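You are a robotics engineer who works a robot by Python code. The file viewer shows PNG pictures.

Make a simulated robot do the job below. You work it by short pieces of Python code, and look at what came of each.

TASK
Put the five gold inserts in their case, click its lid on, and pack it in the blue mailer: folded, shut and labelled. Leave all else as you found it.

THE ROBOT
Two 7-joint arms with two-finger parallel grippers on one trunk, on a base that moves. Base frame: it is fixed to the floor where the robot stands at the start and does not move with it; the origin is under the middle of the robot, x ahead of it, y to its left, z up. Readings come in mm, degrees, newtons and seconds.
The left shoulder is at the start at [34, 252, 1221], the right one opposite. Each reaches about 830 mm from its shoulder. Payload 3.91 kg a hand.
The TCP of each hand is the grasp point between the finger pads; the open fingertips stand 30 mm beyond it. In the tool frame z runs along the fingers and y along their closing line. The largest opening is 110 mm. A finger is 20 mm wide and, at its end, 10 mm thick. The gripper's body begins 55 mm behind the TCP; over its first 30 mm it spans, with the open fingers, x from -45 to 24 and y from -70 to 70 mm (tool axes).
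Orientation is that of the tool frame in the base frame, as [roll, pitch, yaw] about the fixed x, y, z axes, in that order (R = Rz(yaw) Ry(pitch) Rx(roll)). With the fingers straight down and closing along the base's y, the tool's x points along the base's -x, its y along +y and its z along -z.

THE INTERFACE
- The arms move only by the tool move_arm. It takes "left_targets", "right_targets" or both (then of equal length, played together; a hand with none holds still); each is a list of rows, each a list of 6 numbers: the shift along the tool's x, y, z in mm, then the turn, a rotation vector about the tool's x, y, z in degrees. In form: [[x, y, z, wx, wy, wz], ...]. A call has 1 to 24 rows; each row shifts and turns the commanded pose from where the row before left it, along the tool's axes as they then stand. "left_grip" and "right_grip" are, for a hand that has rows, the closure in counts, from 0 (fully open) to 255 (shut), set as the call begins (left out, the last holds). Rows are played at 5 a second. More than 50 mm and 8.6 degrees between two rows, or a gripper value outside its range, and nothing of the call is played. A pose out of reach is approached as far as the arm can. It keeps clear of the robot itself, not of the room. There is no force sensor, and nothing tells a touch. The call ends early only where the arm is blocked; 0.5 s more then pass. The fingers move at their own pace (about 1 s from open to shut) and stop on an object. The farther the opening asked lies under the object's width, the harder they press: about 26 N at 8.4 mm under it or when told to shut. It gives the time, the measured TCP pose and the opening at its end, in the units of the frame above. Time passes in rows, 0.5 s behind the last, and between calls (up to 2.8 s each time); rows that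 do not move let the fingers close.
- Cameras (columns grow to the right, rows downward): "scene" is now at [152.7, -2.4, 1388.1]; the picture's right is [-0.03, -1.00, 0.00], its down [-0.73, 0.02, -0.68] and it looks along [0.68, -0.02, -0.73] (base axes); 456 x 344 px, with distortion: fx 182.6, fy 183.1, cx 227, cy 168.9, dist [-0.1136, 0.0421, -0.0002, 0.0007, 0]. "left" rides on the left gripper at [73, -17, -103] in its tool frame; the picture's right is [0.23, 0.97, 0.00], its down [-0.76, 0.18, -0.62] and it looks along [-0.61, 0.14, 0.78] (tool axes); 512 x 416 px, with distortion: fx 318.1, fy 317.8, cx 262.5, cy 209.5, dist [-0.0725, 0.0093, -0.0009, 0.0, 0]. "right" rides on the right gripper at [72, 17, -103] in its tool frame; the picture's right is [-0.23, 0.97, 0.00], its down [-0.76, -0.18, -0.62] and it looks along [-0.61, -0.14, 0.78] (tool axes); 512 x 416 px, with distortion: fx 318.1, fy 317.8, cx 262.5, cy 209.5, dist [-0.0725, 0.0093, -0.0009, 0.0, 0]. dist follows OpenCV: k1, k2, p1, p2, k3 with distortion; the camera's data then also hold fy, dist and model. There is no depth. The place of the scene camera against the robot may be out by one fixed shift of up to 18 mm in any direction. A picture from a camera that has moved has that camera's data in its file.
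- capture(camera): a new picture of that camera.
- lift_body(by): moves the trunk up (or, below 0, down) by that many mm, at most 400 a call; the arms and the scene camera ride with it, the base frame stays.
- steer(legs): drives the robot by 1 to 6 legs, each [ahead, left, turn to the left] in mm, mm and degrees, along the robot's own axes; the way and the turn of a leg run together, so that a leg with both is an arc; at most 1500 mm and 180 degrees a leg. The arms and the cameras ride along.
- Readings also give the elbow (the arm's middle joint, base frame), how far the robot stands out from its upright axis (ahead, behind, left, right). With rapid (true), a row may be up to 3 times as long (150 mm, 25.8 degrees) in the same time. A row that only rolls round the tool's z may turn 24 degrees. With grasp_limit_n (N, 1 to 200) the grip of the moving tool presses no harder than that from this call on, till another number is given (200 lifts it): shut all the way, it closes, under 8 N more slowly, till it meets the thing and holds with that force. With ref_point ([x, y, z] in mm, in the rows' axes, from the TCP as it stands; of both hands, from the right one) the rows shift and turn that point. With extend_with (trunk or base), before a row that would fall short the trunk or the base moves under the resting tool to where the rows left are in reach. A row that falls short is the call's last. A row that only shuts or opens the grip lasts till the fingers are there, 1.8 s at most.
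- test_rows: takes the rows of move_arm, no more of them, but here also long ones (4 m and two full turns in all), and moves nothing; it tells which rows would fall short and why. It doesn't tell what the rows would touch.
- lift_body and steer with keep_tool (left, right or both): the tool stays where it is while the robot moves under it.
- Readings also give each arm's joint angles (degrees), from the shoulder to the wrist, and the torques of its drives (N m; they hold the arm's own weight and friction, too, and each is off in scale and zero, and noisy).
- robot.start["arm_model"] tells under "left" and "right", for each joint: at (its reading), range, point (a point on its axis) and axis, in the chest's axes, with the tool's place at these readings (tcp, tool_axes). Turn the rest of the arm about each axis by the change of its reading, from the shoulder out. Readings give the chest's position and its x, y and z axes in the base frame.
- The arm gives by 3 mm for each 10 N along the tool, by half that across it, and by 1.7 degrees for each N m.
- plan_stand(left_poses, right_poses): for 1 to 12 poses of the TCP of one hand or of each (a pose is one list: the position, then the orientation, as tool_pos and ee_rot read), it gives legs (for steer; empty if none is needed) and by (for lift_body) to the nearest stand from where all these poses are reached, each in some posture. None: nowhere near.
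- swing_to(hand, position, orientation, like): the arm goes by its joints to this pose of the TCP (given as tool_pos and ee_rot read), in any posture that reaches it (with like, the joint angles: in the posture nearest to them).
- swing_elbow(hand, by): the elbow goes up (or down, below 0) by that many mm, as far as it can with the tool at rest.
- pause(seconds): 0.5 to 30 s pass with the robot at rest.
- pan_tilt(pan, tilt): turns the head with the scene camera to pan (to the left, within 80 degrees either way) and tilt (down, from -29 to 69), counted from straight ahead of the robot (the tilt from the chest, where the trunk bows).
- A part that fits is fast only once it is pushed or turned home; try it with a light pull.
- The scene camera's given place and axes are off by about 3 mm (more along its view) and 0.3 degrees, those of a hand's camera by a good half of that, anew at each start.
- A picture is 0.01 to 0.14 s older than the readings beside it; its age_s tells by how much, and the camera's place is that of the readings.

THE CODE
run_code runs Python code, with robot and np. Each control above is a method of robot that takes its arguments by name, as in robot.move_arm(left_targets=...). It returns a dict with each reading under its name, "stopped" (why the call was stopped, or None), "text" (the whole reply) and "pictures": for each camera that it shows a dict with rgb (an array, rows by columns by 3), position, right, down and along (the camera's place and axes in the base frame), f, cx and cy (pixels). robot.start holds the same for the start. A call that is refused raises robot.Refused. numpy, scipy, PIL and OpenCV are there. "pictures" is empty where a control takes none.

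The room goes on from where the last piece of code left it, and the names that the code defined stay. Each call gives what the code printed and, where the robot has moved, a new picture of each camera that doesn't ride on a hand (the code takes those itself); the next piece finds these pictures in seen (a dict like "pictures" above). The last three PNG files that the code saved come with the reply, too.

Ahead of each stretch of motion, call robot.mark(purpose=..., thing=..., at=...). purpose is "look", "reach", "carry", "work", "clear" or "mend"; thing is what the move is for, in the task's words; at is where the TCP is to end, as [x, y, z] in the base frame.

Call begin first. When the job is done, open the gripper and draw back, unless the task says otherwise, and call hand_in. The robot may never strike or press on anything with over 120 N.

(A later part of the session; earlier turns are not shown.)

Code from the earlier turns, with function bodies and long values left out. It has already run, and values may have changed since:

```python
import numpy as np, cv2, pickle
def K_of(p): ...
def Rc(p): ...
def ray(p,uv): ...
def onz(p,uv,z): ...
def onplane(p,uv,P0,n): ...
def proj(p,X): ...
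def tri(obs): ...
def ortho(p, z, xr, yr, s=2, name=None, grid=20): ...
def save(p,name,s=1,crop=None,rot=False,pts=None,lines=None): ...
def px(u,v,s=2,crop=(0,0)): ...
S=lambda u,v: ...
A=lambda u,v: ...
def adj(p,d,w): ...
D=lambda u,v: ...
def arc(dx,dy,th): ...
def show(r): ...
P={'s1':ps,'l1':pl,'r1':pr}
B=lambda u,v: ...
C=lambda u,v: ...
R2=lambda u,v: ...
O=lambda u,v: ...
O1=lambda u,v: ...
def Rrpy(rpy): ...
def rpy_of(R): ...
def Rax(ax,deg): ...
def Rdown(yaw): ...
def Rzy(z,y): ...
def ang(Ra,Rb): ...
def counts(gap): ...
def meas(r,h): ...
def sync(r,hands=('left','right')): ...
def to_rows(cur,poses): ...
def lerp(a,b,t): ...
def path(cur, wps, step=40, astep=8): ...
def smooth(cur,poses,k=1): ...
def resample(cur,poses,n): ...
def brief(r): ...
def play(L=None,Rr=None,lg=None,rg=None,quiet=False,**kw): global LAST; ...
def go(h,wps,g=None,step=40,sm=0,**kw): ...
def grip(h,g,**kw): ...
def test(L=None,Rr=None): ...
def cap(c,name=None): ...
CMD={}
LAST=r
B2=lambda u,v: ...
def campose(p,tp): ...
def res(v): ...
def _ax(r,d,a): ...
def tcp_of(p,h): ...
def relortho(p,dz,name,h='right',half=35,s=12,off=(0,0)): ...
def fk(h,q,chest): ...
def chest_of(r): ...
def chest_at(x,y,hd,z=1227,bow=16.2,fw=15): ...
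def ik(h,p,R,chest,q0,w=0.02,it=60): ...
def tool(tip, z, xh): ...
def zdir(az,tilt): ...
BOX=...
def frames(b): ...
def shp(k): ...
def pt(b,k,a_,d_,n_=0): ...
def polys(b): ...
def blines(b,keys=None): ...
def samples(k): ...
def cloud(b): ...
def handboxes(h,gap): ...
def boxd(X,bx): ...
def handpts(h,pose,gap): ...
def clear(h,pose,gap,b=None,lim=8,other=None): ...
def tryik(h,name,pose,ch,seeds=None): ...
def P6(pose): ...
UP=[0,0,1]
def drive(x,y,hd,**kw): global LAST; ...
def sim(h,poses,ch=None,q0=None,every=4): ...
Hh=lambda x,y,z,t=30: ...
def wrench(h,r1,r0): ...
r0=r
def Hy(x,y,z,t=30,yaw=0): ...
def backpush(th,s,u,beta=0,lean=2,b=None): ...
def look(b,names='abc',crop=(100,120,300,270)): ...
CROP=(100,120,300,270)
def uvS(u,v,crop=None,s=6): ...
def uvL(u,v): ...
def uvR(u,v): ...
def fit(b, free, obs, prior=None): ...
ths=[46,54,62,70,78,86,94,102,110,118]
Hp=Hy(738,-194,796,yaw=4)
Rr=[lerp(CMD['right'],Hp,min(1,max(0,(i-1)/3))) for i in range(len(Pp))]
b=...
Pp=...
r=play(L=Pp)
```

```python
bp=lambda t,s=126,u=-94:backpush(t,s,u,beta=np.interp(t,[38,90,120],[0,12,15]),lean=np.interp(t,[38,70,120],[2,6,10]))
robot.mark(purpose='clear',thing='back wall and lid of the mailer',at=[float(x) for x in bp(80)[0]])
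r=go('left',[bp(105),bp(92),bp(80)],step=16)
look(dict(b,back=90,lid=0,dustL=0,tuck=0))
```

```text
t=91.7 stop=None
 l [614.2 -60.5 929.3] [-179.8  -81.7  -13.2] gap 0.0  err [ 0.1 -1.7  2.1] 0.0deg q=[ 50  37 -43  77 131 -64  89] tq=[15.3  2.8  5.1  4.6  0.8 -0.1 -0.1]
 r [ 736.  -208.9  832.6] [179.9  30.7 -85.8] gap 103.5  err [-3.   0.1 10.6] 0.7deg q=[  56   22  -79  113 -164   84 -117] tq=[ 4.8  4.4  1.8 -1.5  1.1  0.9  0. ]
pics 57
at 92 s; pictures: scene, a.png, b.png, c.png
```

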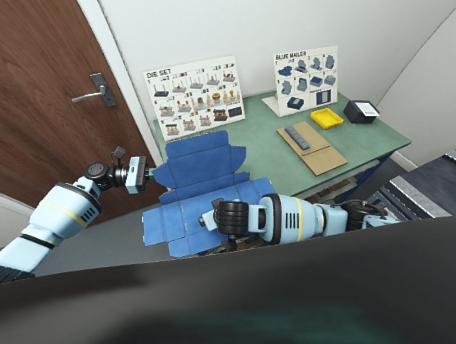

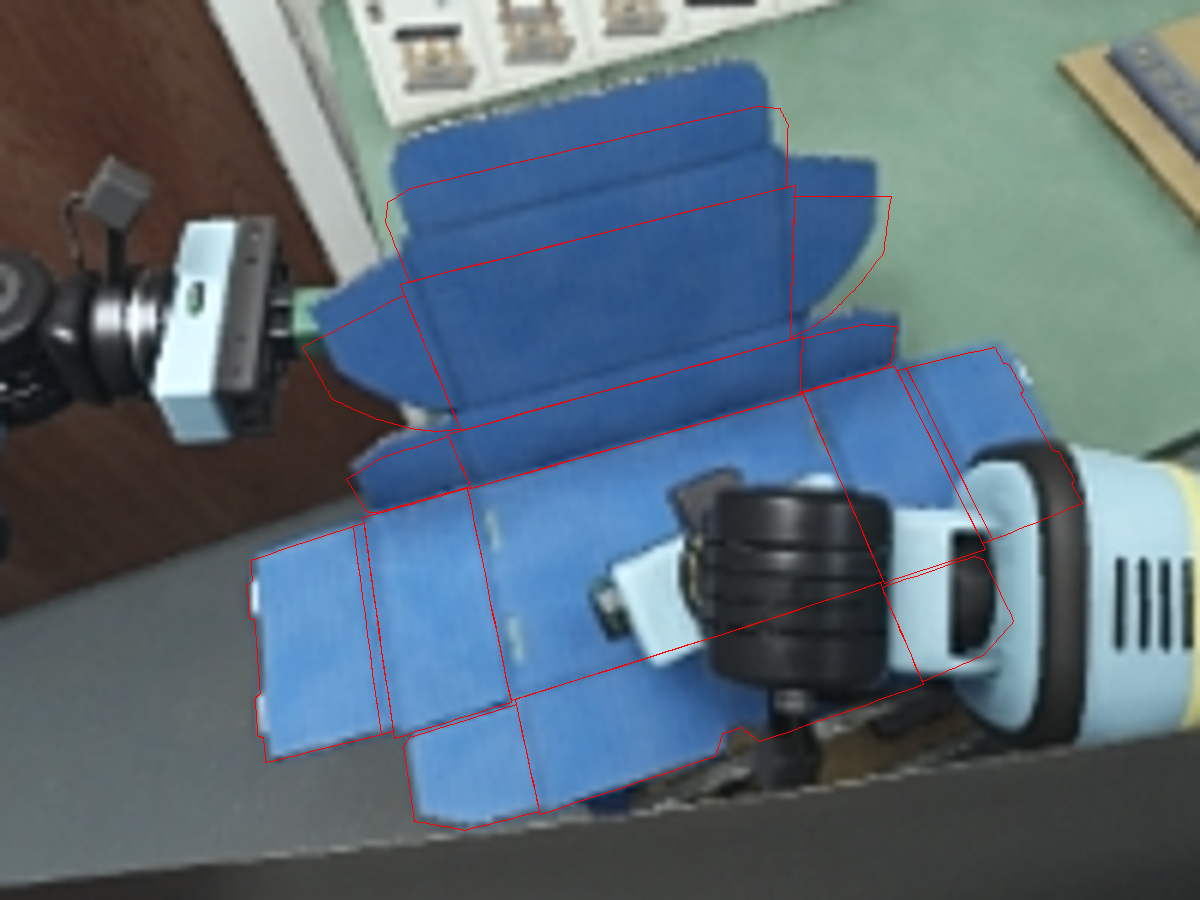

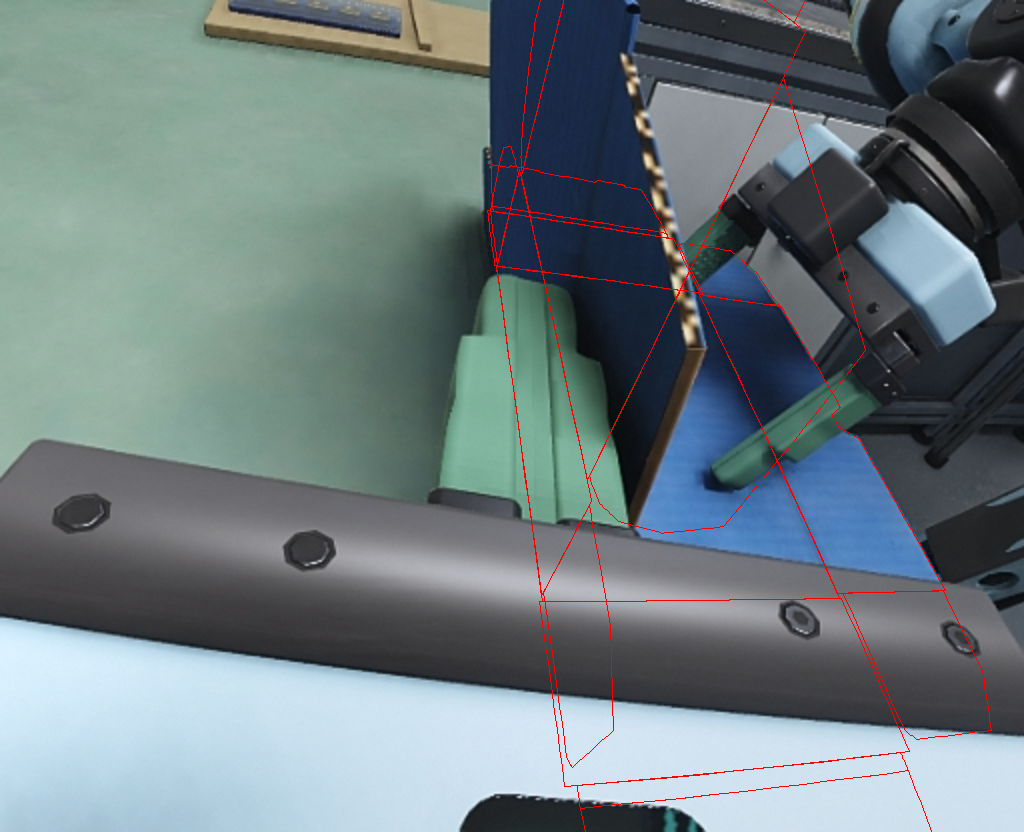

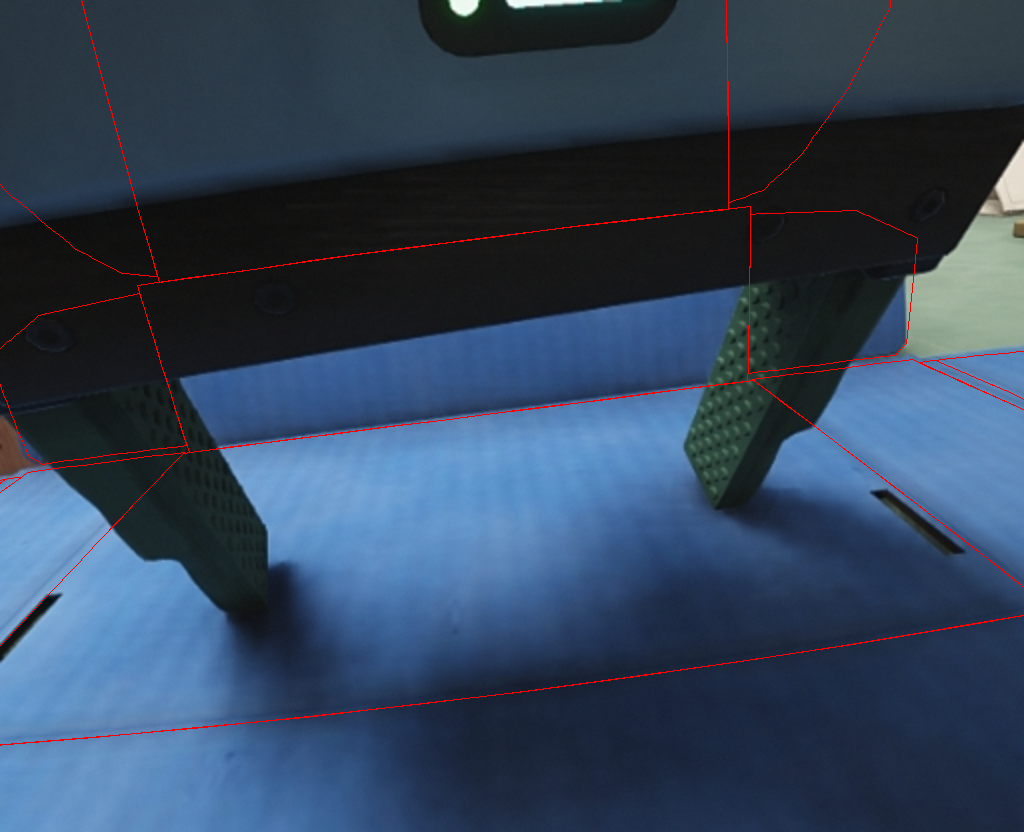

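```python
b=fit(dict(b,back=78),['back','lid','tuck','dustL'],[
('s57','dustR',104,54,uvS(876,161)),('s57','lid',97.5,130,uvS(777,146)),('s57','lid',-97.5,130,uvS(408,242)),('s57','tuck',-89,53,uvS(398,152)),('s57','tuck',89,53,uvS(755,63)),('s57','earBR',46,62,uvS(895,314)),('s57','lid',-97.5,1,uvS(455,412)),('s57','lid',97.5,1,uvS(797,318)),
('s57','iL',60.5,61.5,uvS(259,556)),('s57','iL',-60.5,61.5,uvS(272,757)),('s57','base',-107.5,-67,uvS(511,699)),('s57','iR',60.5,61.5,uvS(1001,344)),
('l57','dustL',104,54,uvL(697,347)),('l57','dustL',122,0,uvL(627,55)),('l57','lid',-97.5,130,uvL(632,8)),('l57','earBR',46,62,uvL(488,148))])
r=go('left',[bp(68),bp(57)],step=14)
look(dict(b,back=60,lid=0,dustL=0,tuck=0))
```

```text
{'back': '77.7±1.7', 'lid': '4.2±2.3', 'tuck': '3.3±2.9', 'dustL': '1.5±0.6'} res [0.5 1.  2.7 3.3 2.2 0.1 2.8 3.3 1.1 0.8 1.9 1.  0.1 1.5 1.1 0.4]
t=93.1 stop=None
 l [617.6 -14.4 899.8] [-177.2  -88.7  -13.8] gap 0.0  err [ 0.3 -1.   0.5] 0.4deg q=[ 54  26 -39  54 135 -74  77] tq=[16.6  2.2  4.4  5.4  0.9 -0.1 -0.1]
 r [ 736.1 -208.8  832.6] [179.9  30.7 -85.8] gap 103.5  err [-2.9  0.2 10.6] 0.7deg q=[  56   22  -79  113 -164   84 -117] tq=[ 4.9  4.4  1.8 -2.   1.1  0.8  0. ]
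pics 60
at 93 s; pictures: scene, a.png, b.png, c.png
```

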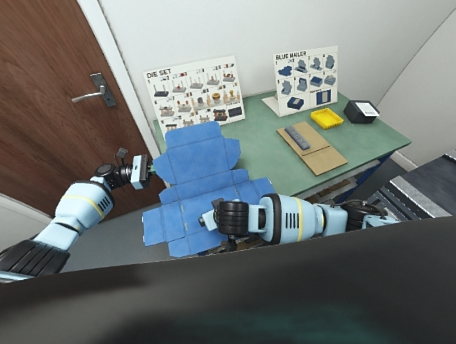

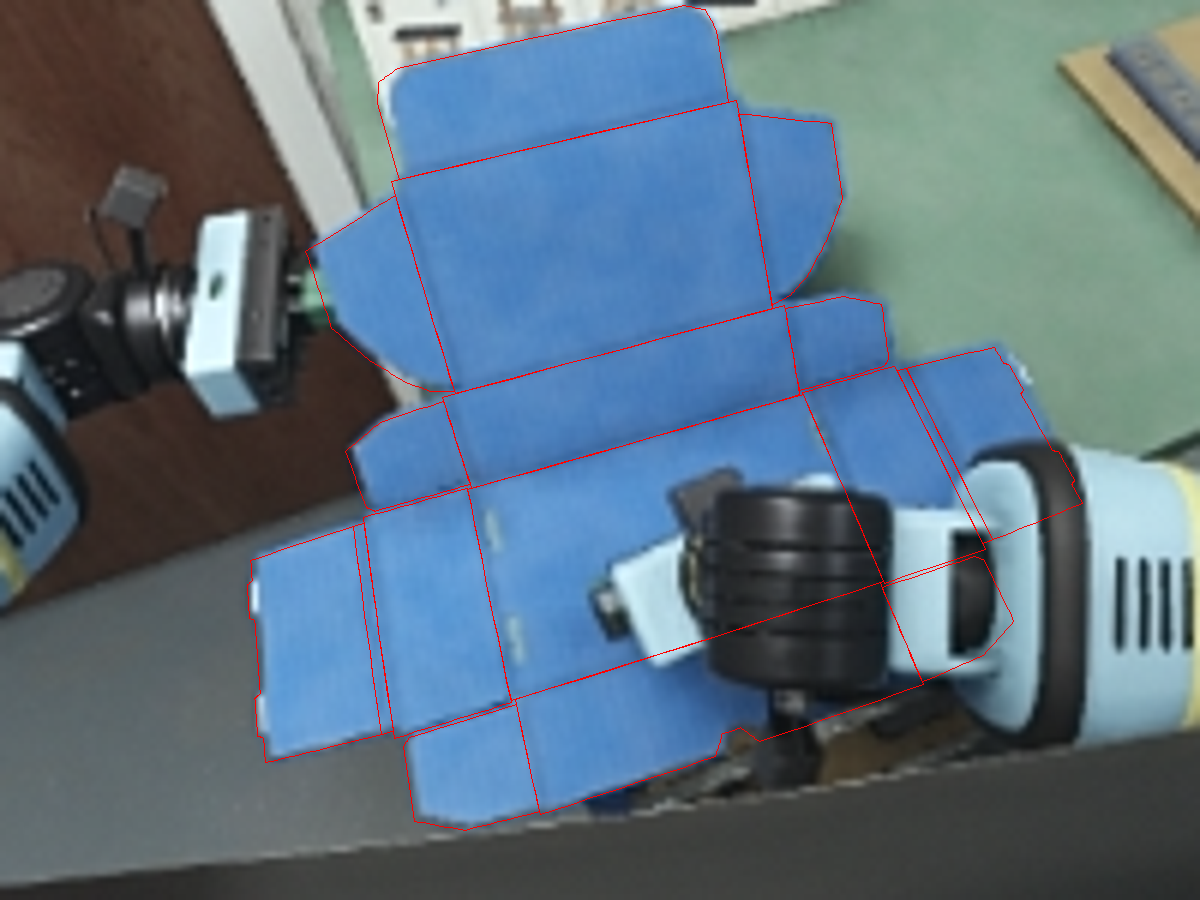

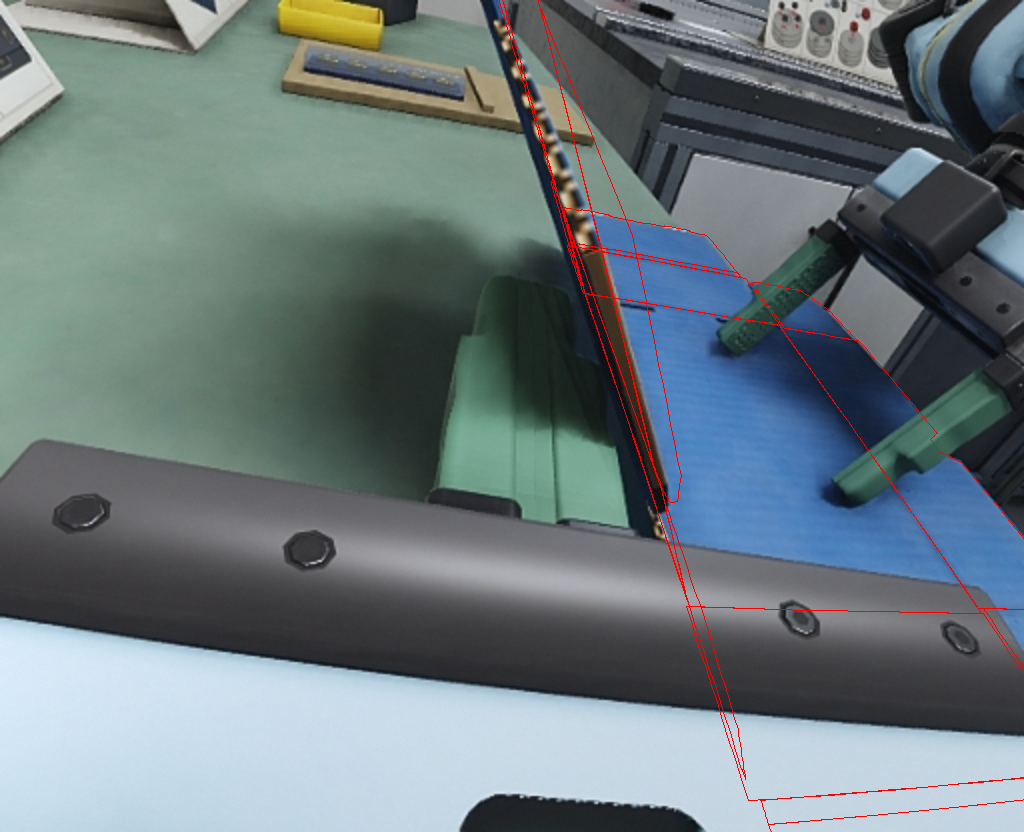

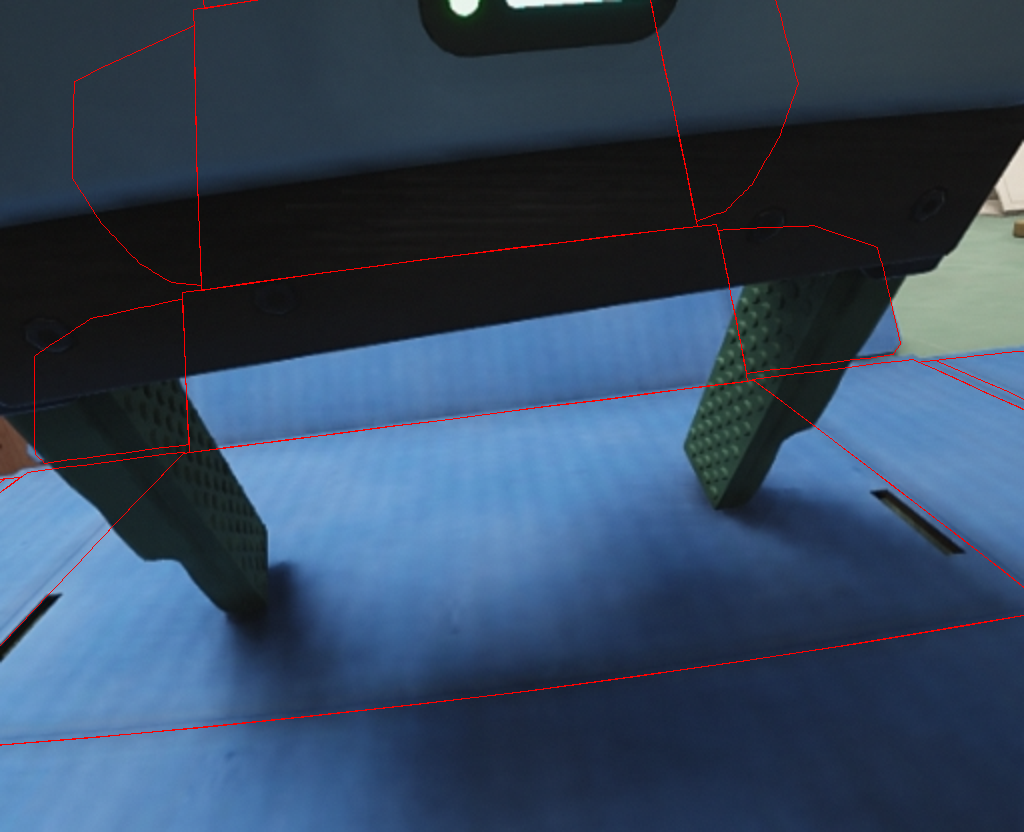

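```python
BOX.update(back=59.5,lid=0)
def handboxes(h,gap):
    g=gap/2; cy=17 if h=='right' else -17; H={}
    for s,nm in((1,'+'),(-1,'-')):
        f=lambda a,c:tuple(sorted((s*(g+a),s*(g+c))))
        H['tip'+nm]=((-10,10),f(0,10),(13,30)); H['fing'+nm]=((-10,10),f(0,15),(-20,13)); H['root'+nm]=((-12,12),f(0,19),(-55,-20))
    H['body']=((-24,24),(-72,72),(-112,-55)); H['motor']=((-45,-24),(-25,25),(-100,-55)); H['wrist']=((-45,45),(-45,45),(-240,-112))
    H['cam']=((55,98),(cy-22,cy+22),(-135,-88)); H['arm']=((24,75),(cy-18,cy+12),(-165,-115))
    return H
def rollabout(pose,ptool,axis,deg):
    c=pose[0]+pose[1]@np.array(ptool,float); Q=Rax(axis,deg); return (c+Q@(pose[0]-c),Q@pose[1])
Hc=CMD['right']; ax=Hc[1][:,1]
for dg in (15,20):
    H2=rollabout(Hc,[10,0,30],ax,-dg); print(H2[1][:,2],H2[0])
    wp=path(Hc,[H2],step=10,astep=4); test(Rr=wp); sim('right',wp)
    Hm=(H2[0]+[-3,0,10.6],H2[1])
    for bk,ld in((130,5),(140,0),(145,-8)): print(bk,ld,clear('right',Hm,104,dict(BOX,back=bk,lid=ld),15))
def backpush2(th,s,u,beta,lean,b=None): return backpush(th,s,u,beta,lean,b)
for t,s_ in((90,100),(115,80),(130,66),(143,60)):
    p_=backpush(t,s_,-92,beta=np.interp(t,[60,100,145],[5,20,35]),lean=np.interp(t,[60,120,145],[5,12,20]))
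    print(t,p_[1][:,2],clear('left',p_,0,dict(BOX,back=t),12,other=('right',Hm,104)))
```

```text
[-0.   0.7 -0.7] [ 739.6 -216.7  819.3]
every row is in reach
   0 [  66   23  -93  113 -162   78 -104] el [1038 -412 1013] ERR 8
   1 [  76   22 -106  114 -162   75  -91] el [1041 -381 1051] ERR 13
   2 [  86   18 -119  114 -162   73  -76] el [1028 -349 1092] ERR 20
   3 [  95   10 -133  115 -162   73  -60] el [ 996 -317 1136] ERR 26
130 5 ['base:tip+ 1', 'lid:motor 14', 'tuck:wrist 12', 'BENCH:tip+ 2']
140 0 ['base:tip+ 1', 'lid:motor -7', 'tuck:wrist -14', 'dustR:body 12', 'BENCH:tip+ 2']
145 -8 ['base:tip+ 1', 'lid:motor -6', 'tuck:wrist -10', 'dustR:body 12', 'BENCH:tip+ 2']
[-0.1  0.8 -0.6] [ 739.8 -219.2  817.9]
right hand would fall short: row 5 (row 5: joint 3, 5 at its end (1 is at the shoulder); short by 3.0 mm and 4.0 degrees; another posture of the arm reaches the last pose; with extend_with the robot looks for a place from which the rows are in reach)
   0 [  66   23  -94  113 -162   78 -103] el [1038 -411 1014] ERR 8
   1 [  76   22 -107  114 -162   75  -89] el [1040 -379 1054] ERR 15
   2 [  87   17 -121  114 -162   73  -74] el [1025 -344 1098] ERR 22
   3 [  97    8 -135  115 -162   74  -56] el [ 985 -311 1145] ERR 27
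   4 [ 104   -3 -145  115 -162   75  -38] el [ 925 -288 1183] ERR 11
130 5 ['base:tip+ 1', 'BENCH:tip+ 2']
140 0 ['base:tip+ 1', 'lid:motor 3', 'tuck:wrist 1', 'BENCH:tip+ 2']
145 -8 ['base:tip+ 1', 'lid:motor 3', 'tuck:wrist 3', 'BENCH:tip+ 2']
90 [ 0.9 -0.2 -0.3] ['lid:tip+ 1', 'dustL:fing+ -1']
115 [ 0.9 -0.1 -0.5] ['lid:tip+ 2', 'dustL:fing+ 1']
130 [ 0.8  0.  -0.5] ['back:tip+ 4', 'lid:tip+ 2', 'dustL:body -7', 'earBL:tip+ 9']
143 [ 0.8  0.2 -0.6] ['back:tip+ 3', 'lid:tip+ 2', 'dustL:body -7', 'earBL:tip+ 8']
at 93 s; pictures: scene
```

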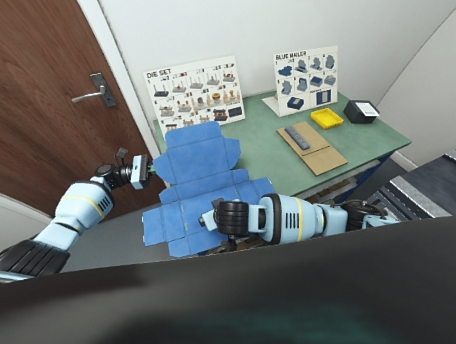

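```python
def touch(b,k,a_,d_,z,xh,gap=0,side=-1,extra=0):
    # pose whose fingertip just touches the outer (side=-1) or inner (+1) face of panel k at (a_,d_)
    o,a,d,n=frames(b)[k]; p_=tool([0,0,0],z,xh); R=p_[1]; m=n*side
    cs=np.array([[sx*10,sy*(gap/2+9),0] for sx in(-1,1) for sy in(-1,1)])@R.T
    h=(cs@m).min()
    return (o+a*a_+d*d_+m*(1.1-h+extra)+p_[0],R)
keys=[(70,116,-14,84),(85,96,-18,78),(100,70,-22,72),(112,54,-25,68),(126,52,-26,65),(141,52,-26,62)]
W=[touch(dict(BOX,back=t),'back',-90,s_,zdir(az,tl),UP) for t,s_,az,tl in keys]
Hm=meas(LAST,'right')
for (t,*_),p_ in zip(keys,W):
    print(t,p_[0],clear('left',p_,0,dict(BOX,back=t,lid=min(0,119-t)),12,other=('right',Hm,104)),clear('right',Hm,104,dict(BOX,back=t,lid=min(0,119-t)),10))
Pp=path(CMD['left'],W,step=12); sim('left',Pp); test(L=Pp)
```

```text
70 [619.5 -41.  908.7] ['lid:tip+ 1', 'dustL:root+ -1'] ['base:tip+ 1', 'BENCH:tip- 2']
85 [618.  -71.5 901.9] ['lid:tip+ 1', 'dustL:fing+ 0'] ['base:tip+ 1', 'BENCH:tip- 2']
100 [617.8 -91.3 881. ] ['back:tip+ 0', 'lid:tip+ 1', 'dustL:tip+ 1', 'earBL:tip+ 5'] ['base:tip+ 1', 'BENCH:tip- 2']
112 [618.4 -98.1 866.5] ['back:tip+ 1', 'lid:tip+ 4', 'dustL:tip+ 6', 'earBL:fing+ 4'] ['base:tip+ 1', 'BENCH:tip- 2']
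126 [ 618.3 -108.9  862.8] ['back:tip+ 2', 'lid:tip+ 6', 'dustL:tip+ 9', 'earBL:tip+ 4'] ['base:tip+ 1', 'BENCH:tip- 2']
141 [ 618.  -121.   857.3] ['back:tip+ 3', 'lid:tip+ 7', 'dustL:tip+ 9', 'earBL:tip+ 5'] ['base:tip+ 1', 'lid:wrist 2', 'tuck:wrist 2', 'BENCH:tip- 2']
   0 [ 52  26 -35  58 130 -74  81] el [ 312 -259  985] 
   4 [ 46  27 -30  71 117 -76  91] el [ 298 -280  971] 
   8 [ 45  29 -32  76 109 -78  93] el [ 291 -287  969] 
   12 [ 45  31 -37  80 103 -77  96] el [ 281 -287  973] 
   13 [ 44  32 -38  82 102 -75  97] el [ 276 -289  973] 
every row is in reach
at 93 s; pictures: scene
```

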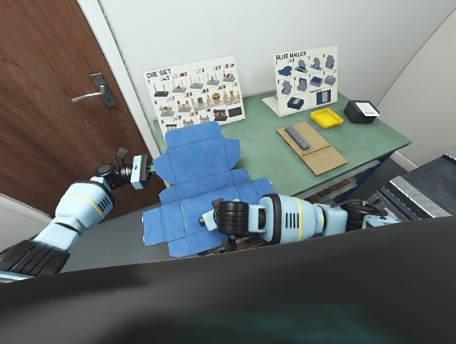

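```python
robot.mark(purpose='work',thing='back wall of the mailer',at=[float(x) for x in W[-1][0]])
r=play(L=Pp); print(wrench('right',r,r0))
look(dict(BOX,back=141,lid=-20))
```

```text
t=96.2 stop=None
 l [ 618.8 -117.8  860.9] [-179.1  -61.9  -26.4] gap 0.0  err [0.8 3.2 3.6] 0.6deg q=[ 53  38 -55  82 115 -65  94] tq=[10.8  1.9  2.2  5.4  0.4 -1.6 -0.1]
 r [ 736.1 -209.1  832.6] [179.9  30.8 -85.8] gap 103.5  err [-2.9 -0.1 10.6] 0.8deg q=[  56   22  -79  113 -164   84 -117] tq=[ 5.2  4.5  1.8 -2.   1.   0.8  0.1]
[-0.5 -3.2 20.7]
pics 63
at 96 s; pictures: scene, a.png, b.png, c.png
```

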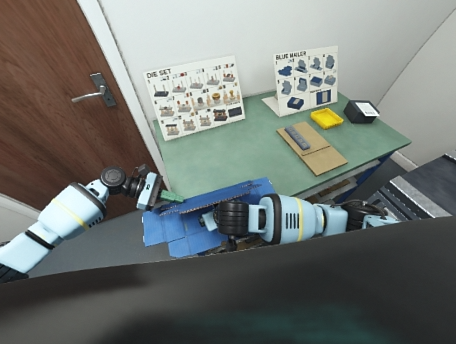

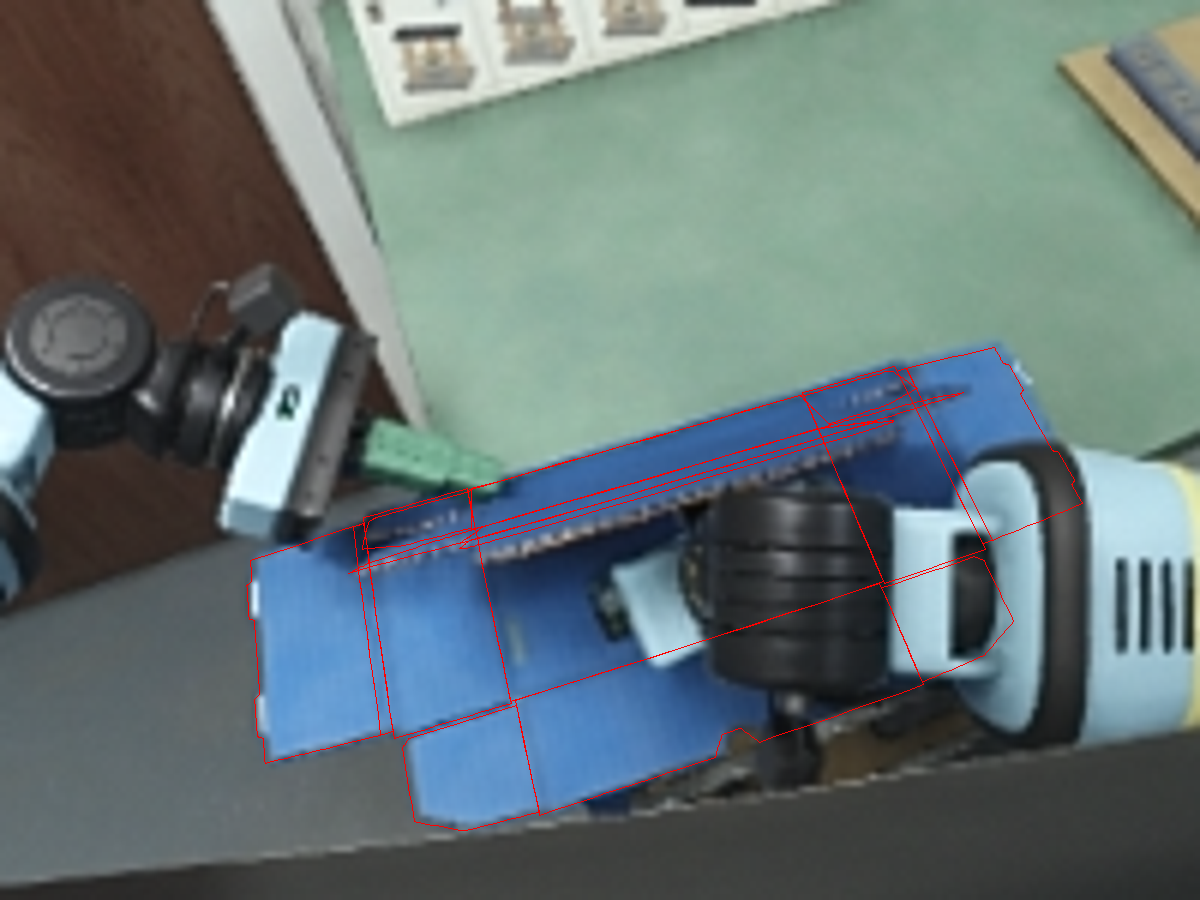

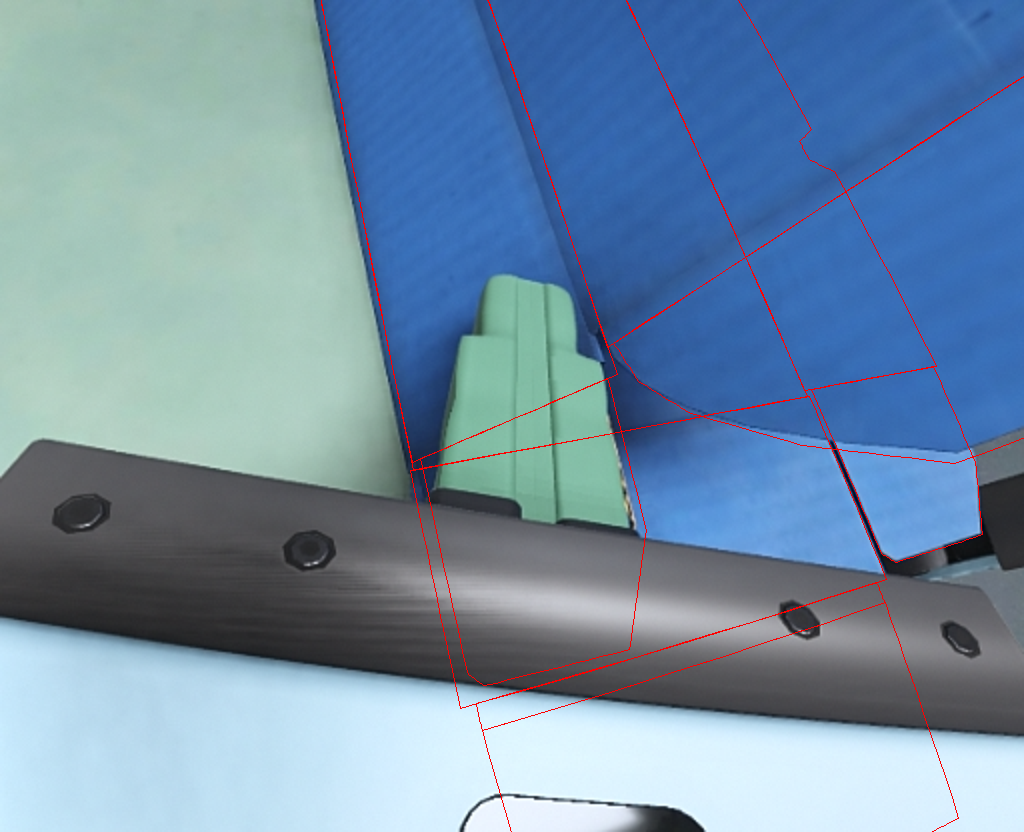

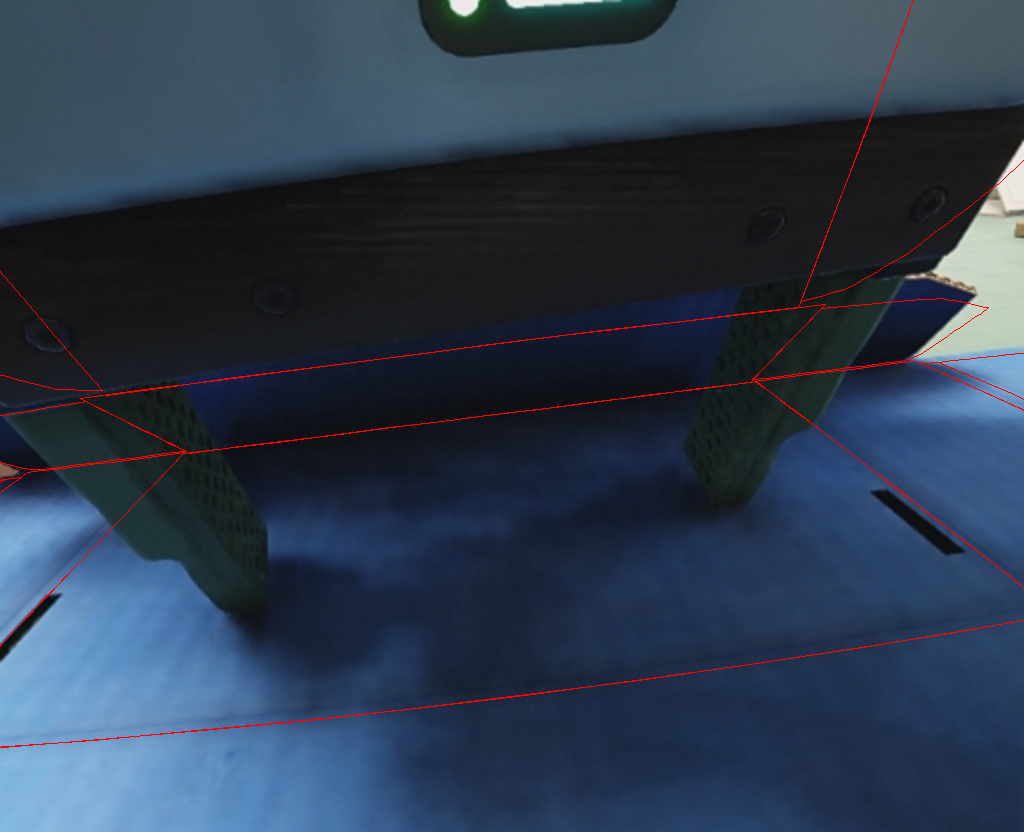

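```python
b=fit(dict(BOX,back=134,lid=-10),['back','lid','tuck'],[
('r63','earBR',46,62,uvR(976,293)),('r63','earBR',58,38,uvR(925,275)),
('r63','base',101.5,-49,uvR(955,553)),('r63','base',101.5,-21,uvR(878,491)),('r63','base',-101.5,-21,uvR(53,595)),
('l63','lid',-97.5,1,uvL(596,333)),('l63','dustL',58,54,uvL(962,450)),('l63','earFL',46,62,uvL(982,533)),('l63','earFL',7,62,uvL(897,561)),
('s63','tuck',-89,53,uvS(478,558)),('s63','tuck',89,53,uvS(893,432)),('s63','dustR',104,54,uvS(972,390)),('s63','dustL',104,54,uvS(365,570)),
('s63','iL',60.5,61.5,uvS(259,556)),('s63','iL',-60.5,61.5,uvS(272,757)),('s63','iR',60.5,61.5,uvS(1001,344))])
print(r['left_joint torques'])
ch=chest_of(r); P_,R_,pts,axs=fk('left',r['left_joint angles'],ch); J=np.cross(axs,(P_+30*R_[:,2]-pts)/1000); n=frames(b)['back'][3]; print((J@n).round(3).tolist())
```

```text
{'back': '133.5±0.8', 'lid': '-8.1±1.5', 'tuck': '-1.2±2.4'} res [1.4 1.  1.5 1.1 0.9 0.4 1.3 0.7 0.6 0.3 3.9 0.2 2.9 0.8 0.5 0.8]
[10.78, 1.94, 2.17, 5.4, 0.44, -1.57, -0.08]
[-0.548, -0.056, -0.469, -0.003, -0.087, -0.156, 0.0]
at 96 s; pictures: none, as the robot has not moved
```

```python
W2=[touch(dict(BOX,back=t),'back',-90,51,zdir(-26,tl),UP) for t,tl in((148,60),(155,58))]
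r=go('left',W2,step=4)
p=cap('right','r66'); save(p,'c.png',2,rot=True,lines=blines(dict(BOX,back=146,lid=-26)))
robot.mark(purpose='clear',thing='back wall of the mailer')
W3=[touch(dict(BOX,back=t),'back',-90,s_,zdir(az,tl),UP) for t,s_,az,tl in[(126,52,-26,65),(100,52,-26,70),(74,54,-26,72)]]
r=go('left',W3,step=14)
b=dict(BOX,back=88,lid=-5); L=blines(b); save(cap('scene','s67'),'a.png',6,CROP,lines=L); save(cap('left','l67'),'b.png',2,lines=L); p=cap('right','r67')
```

```text
t=97.4 stop=None
 l [ 618.6 -124.4  856.9] [-178.6  -58.6  -26.4] gap 0.0  err [0.4 5.7 8. ] 1.2deg q=[ 54  40 -56  86 111 -63  97] tq=[ 5.3  2.7 -2.2  2.8 -0.7 -2.3 -0. ]
 r [ 735.2 -209.3  833.3] [179.9  30.8 -85.5] gap 103.5  err [-3.8 -0.3 11.3] 1.0deg q=[  56   22  -79  113 -164   84 -117] tq=[ 5.2  4.5  2.  -2.4  1.   0.8  0.3]
t=99.5 stop=None
 l [620.5 -61.4 862. ] [179.9 -71.9 -26.1] gap 0.0  err [-0.4 -1.1  3.4] 0.2deg q=[ 58  28 -50  58 123 -79  80] tq=[16.3  2.7  4.6  5.   0.7 -0.1 -0.1]
 r [ 735.2 -209.1  833.4] [180.   30.6 -85.5] gap 103.5  err [-3.8 -0.1 11.4] 0.8deg q=[  56   22  -79  113 -164   84 -117] tq=[ 5.6  4.1  2.5 -2.1  0.7  0.7  0.2]
at 100 s; pictures: scene, c.png, a.png, b.png
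```

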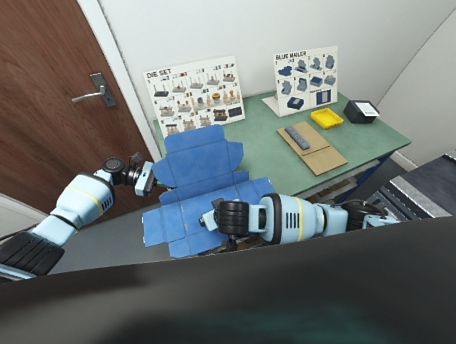

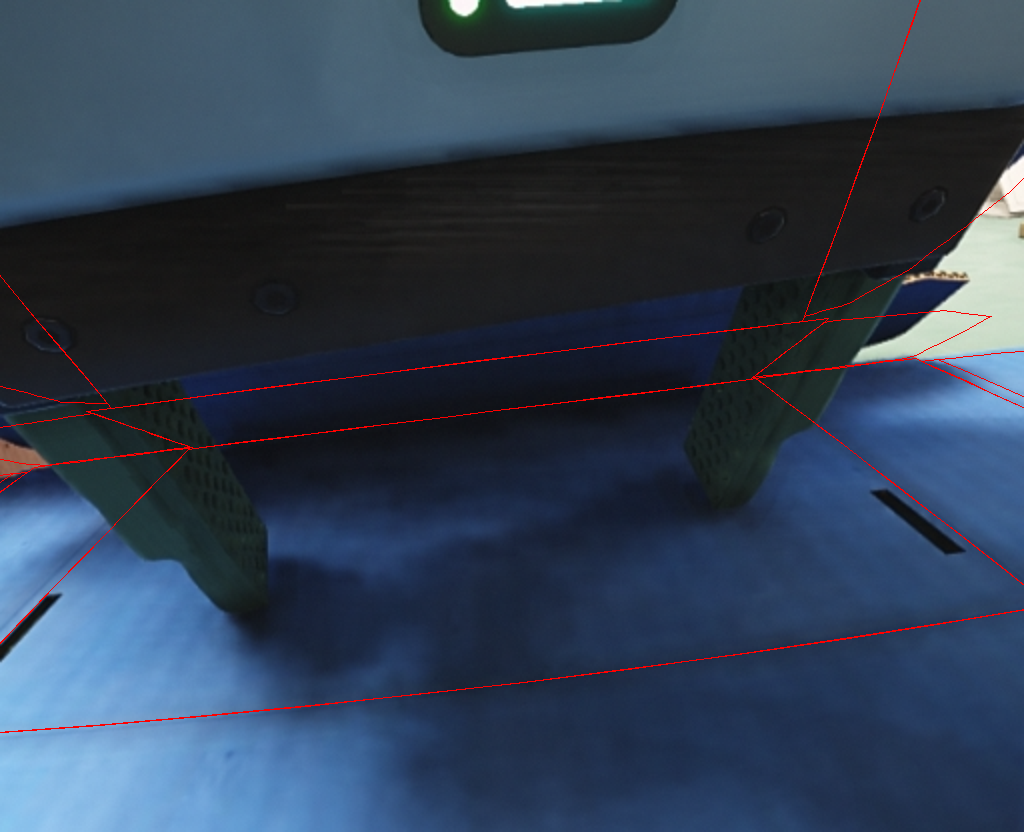

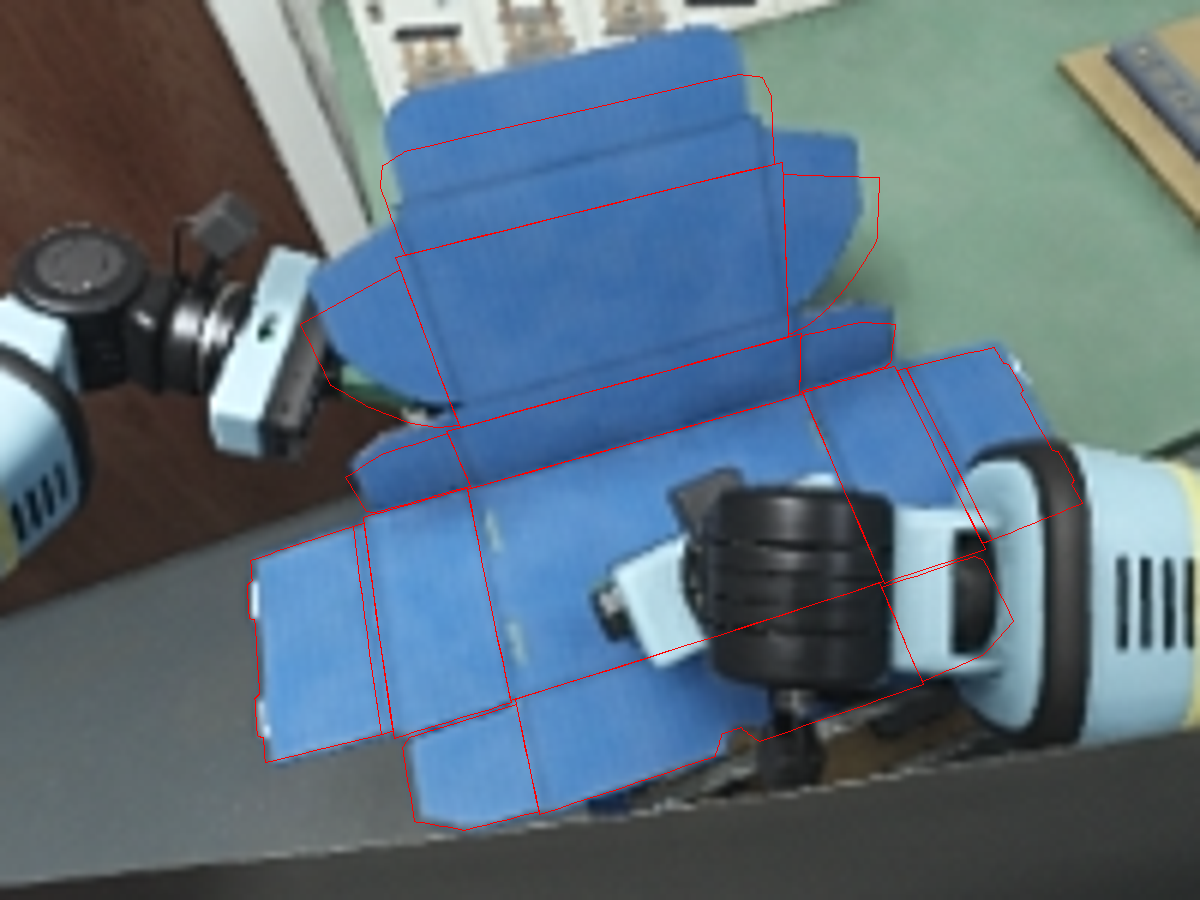

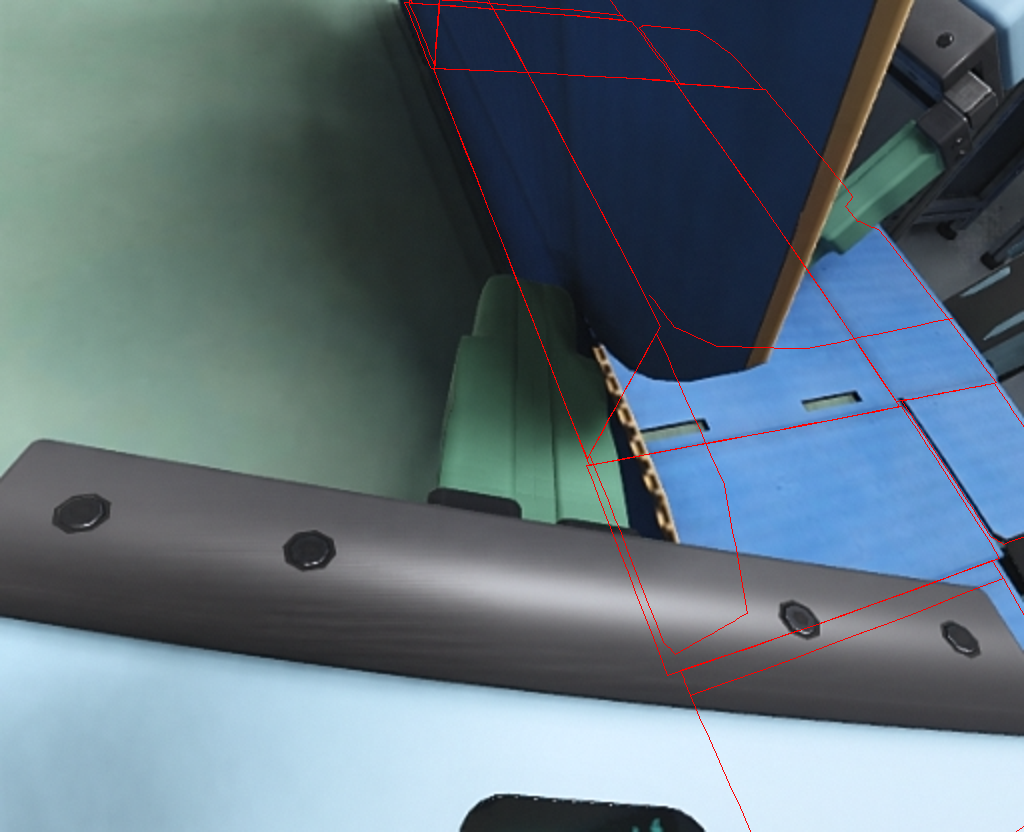

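```python
b=fit(dict(BOX,back=72,lid=-2),['back','lid','tuck','earBL','earBR'],[
('s67','dustR',104,54,uvS(856,141)),('s67','lid',97.5,130,uvS(756,117)),('s67','lid',-97.5,130,uvS(397,208)),('s67','tuck',-89,53,uvS(392,106)),('s67','tuck',89,53,uvS(728,30)),('s67','earBR',46,62,uvS(892,308)),('s67','lid',-97.5,1,uvS(458,404)),('s67','lid',97.5,1,uvS(790,314)),('s67','dustL',104,54,uvS(310,277)),('s67','earBL',46,62,uvS(350,463)),
('s67','iL',60.5,61.5,uvS(259,557)),('s67','iL',-60.5,61.5,uvS(272,760)),('s67','base',-107.5,-67,uvS(511,701)),('s67','iR',60.5,61.5,uvS(1001,344)),
('l67','dustL',58,54,uvL(758,364)),('l67','earBL',60.5,0,uvL(596,347)),('l67','base',-107.5,-67,uvL(903,402))])
def bright(p,g=0.6):
    q=dict(p); q['rgb']=(255*(p['rgb']/255.)**g).astype(np.uint8); return q
save(bright(P['r66']),'a.png',4,(0,170,300,300),rot=True); save(bright(P['l67'],.45),'b.png',4,(160,0,400,280)); save(P['r67'],'c.png',2,rot=True,lines=blines(b))
```

```text
{'back': '72.2±1.1', 'lid': '-0.2±1.6', 'tuck': '-4.8±5.2', 'earBL': '2.7±2.7', 'earBR': '-1.5±3.0'} res [0.9 2.4 0.2 2.9 2.  0.5 1.1 2.2 1.2 0.1 1.2 0.5 1.9 1.1 0.3 0.9 1. ]
at 100 s; pictures: a.png, b.png, c.png
```

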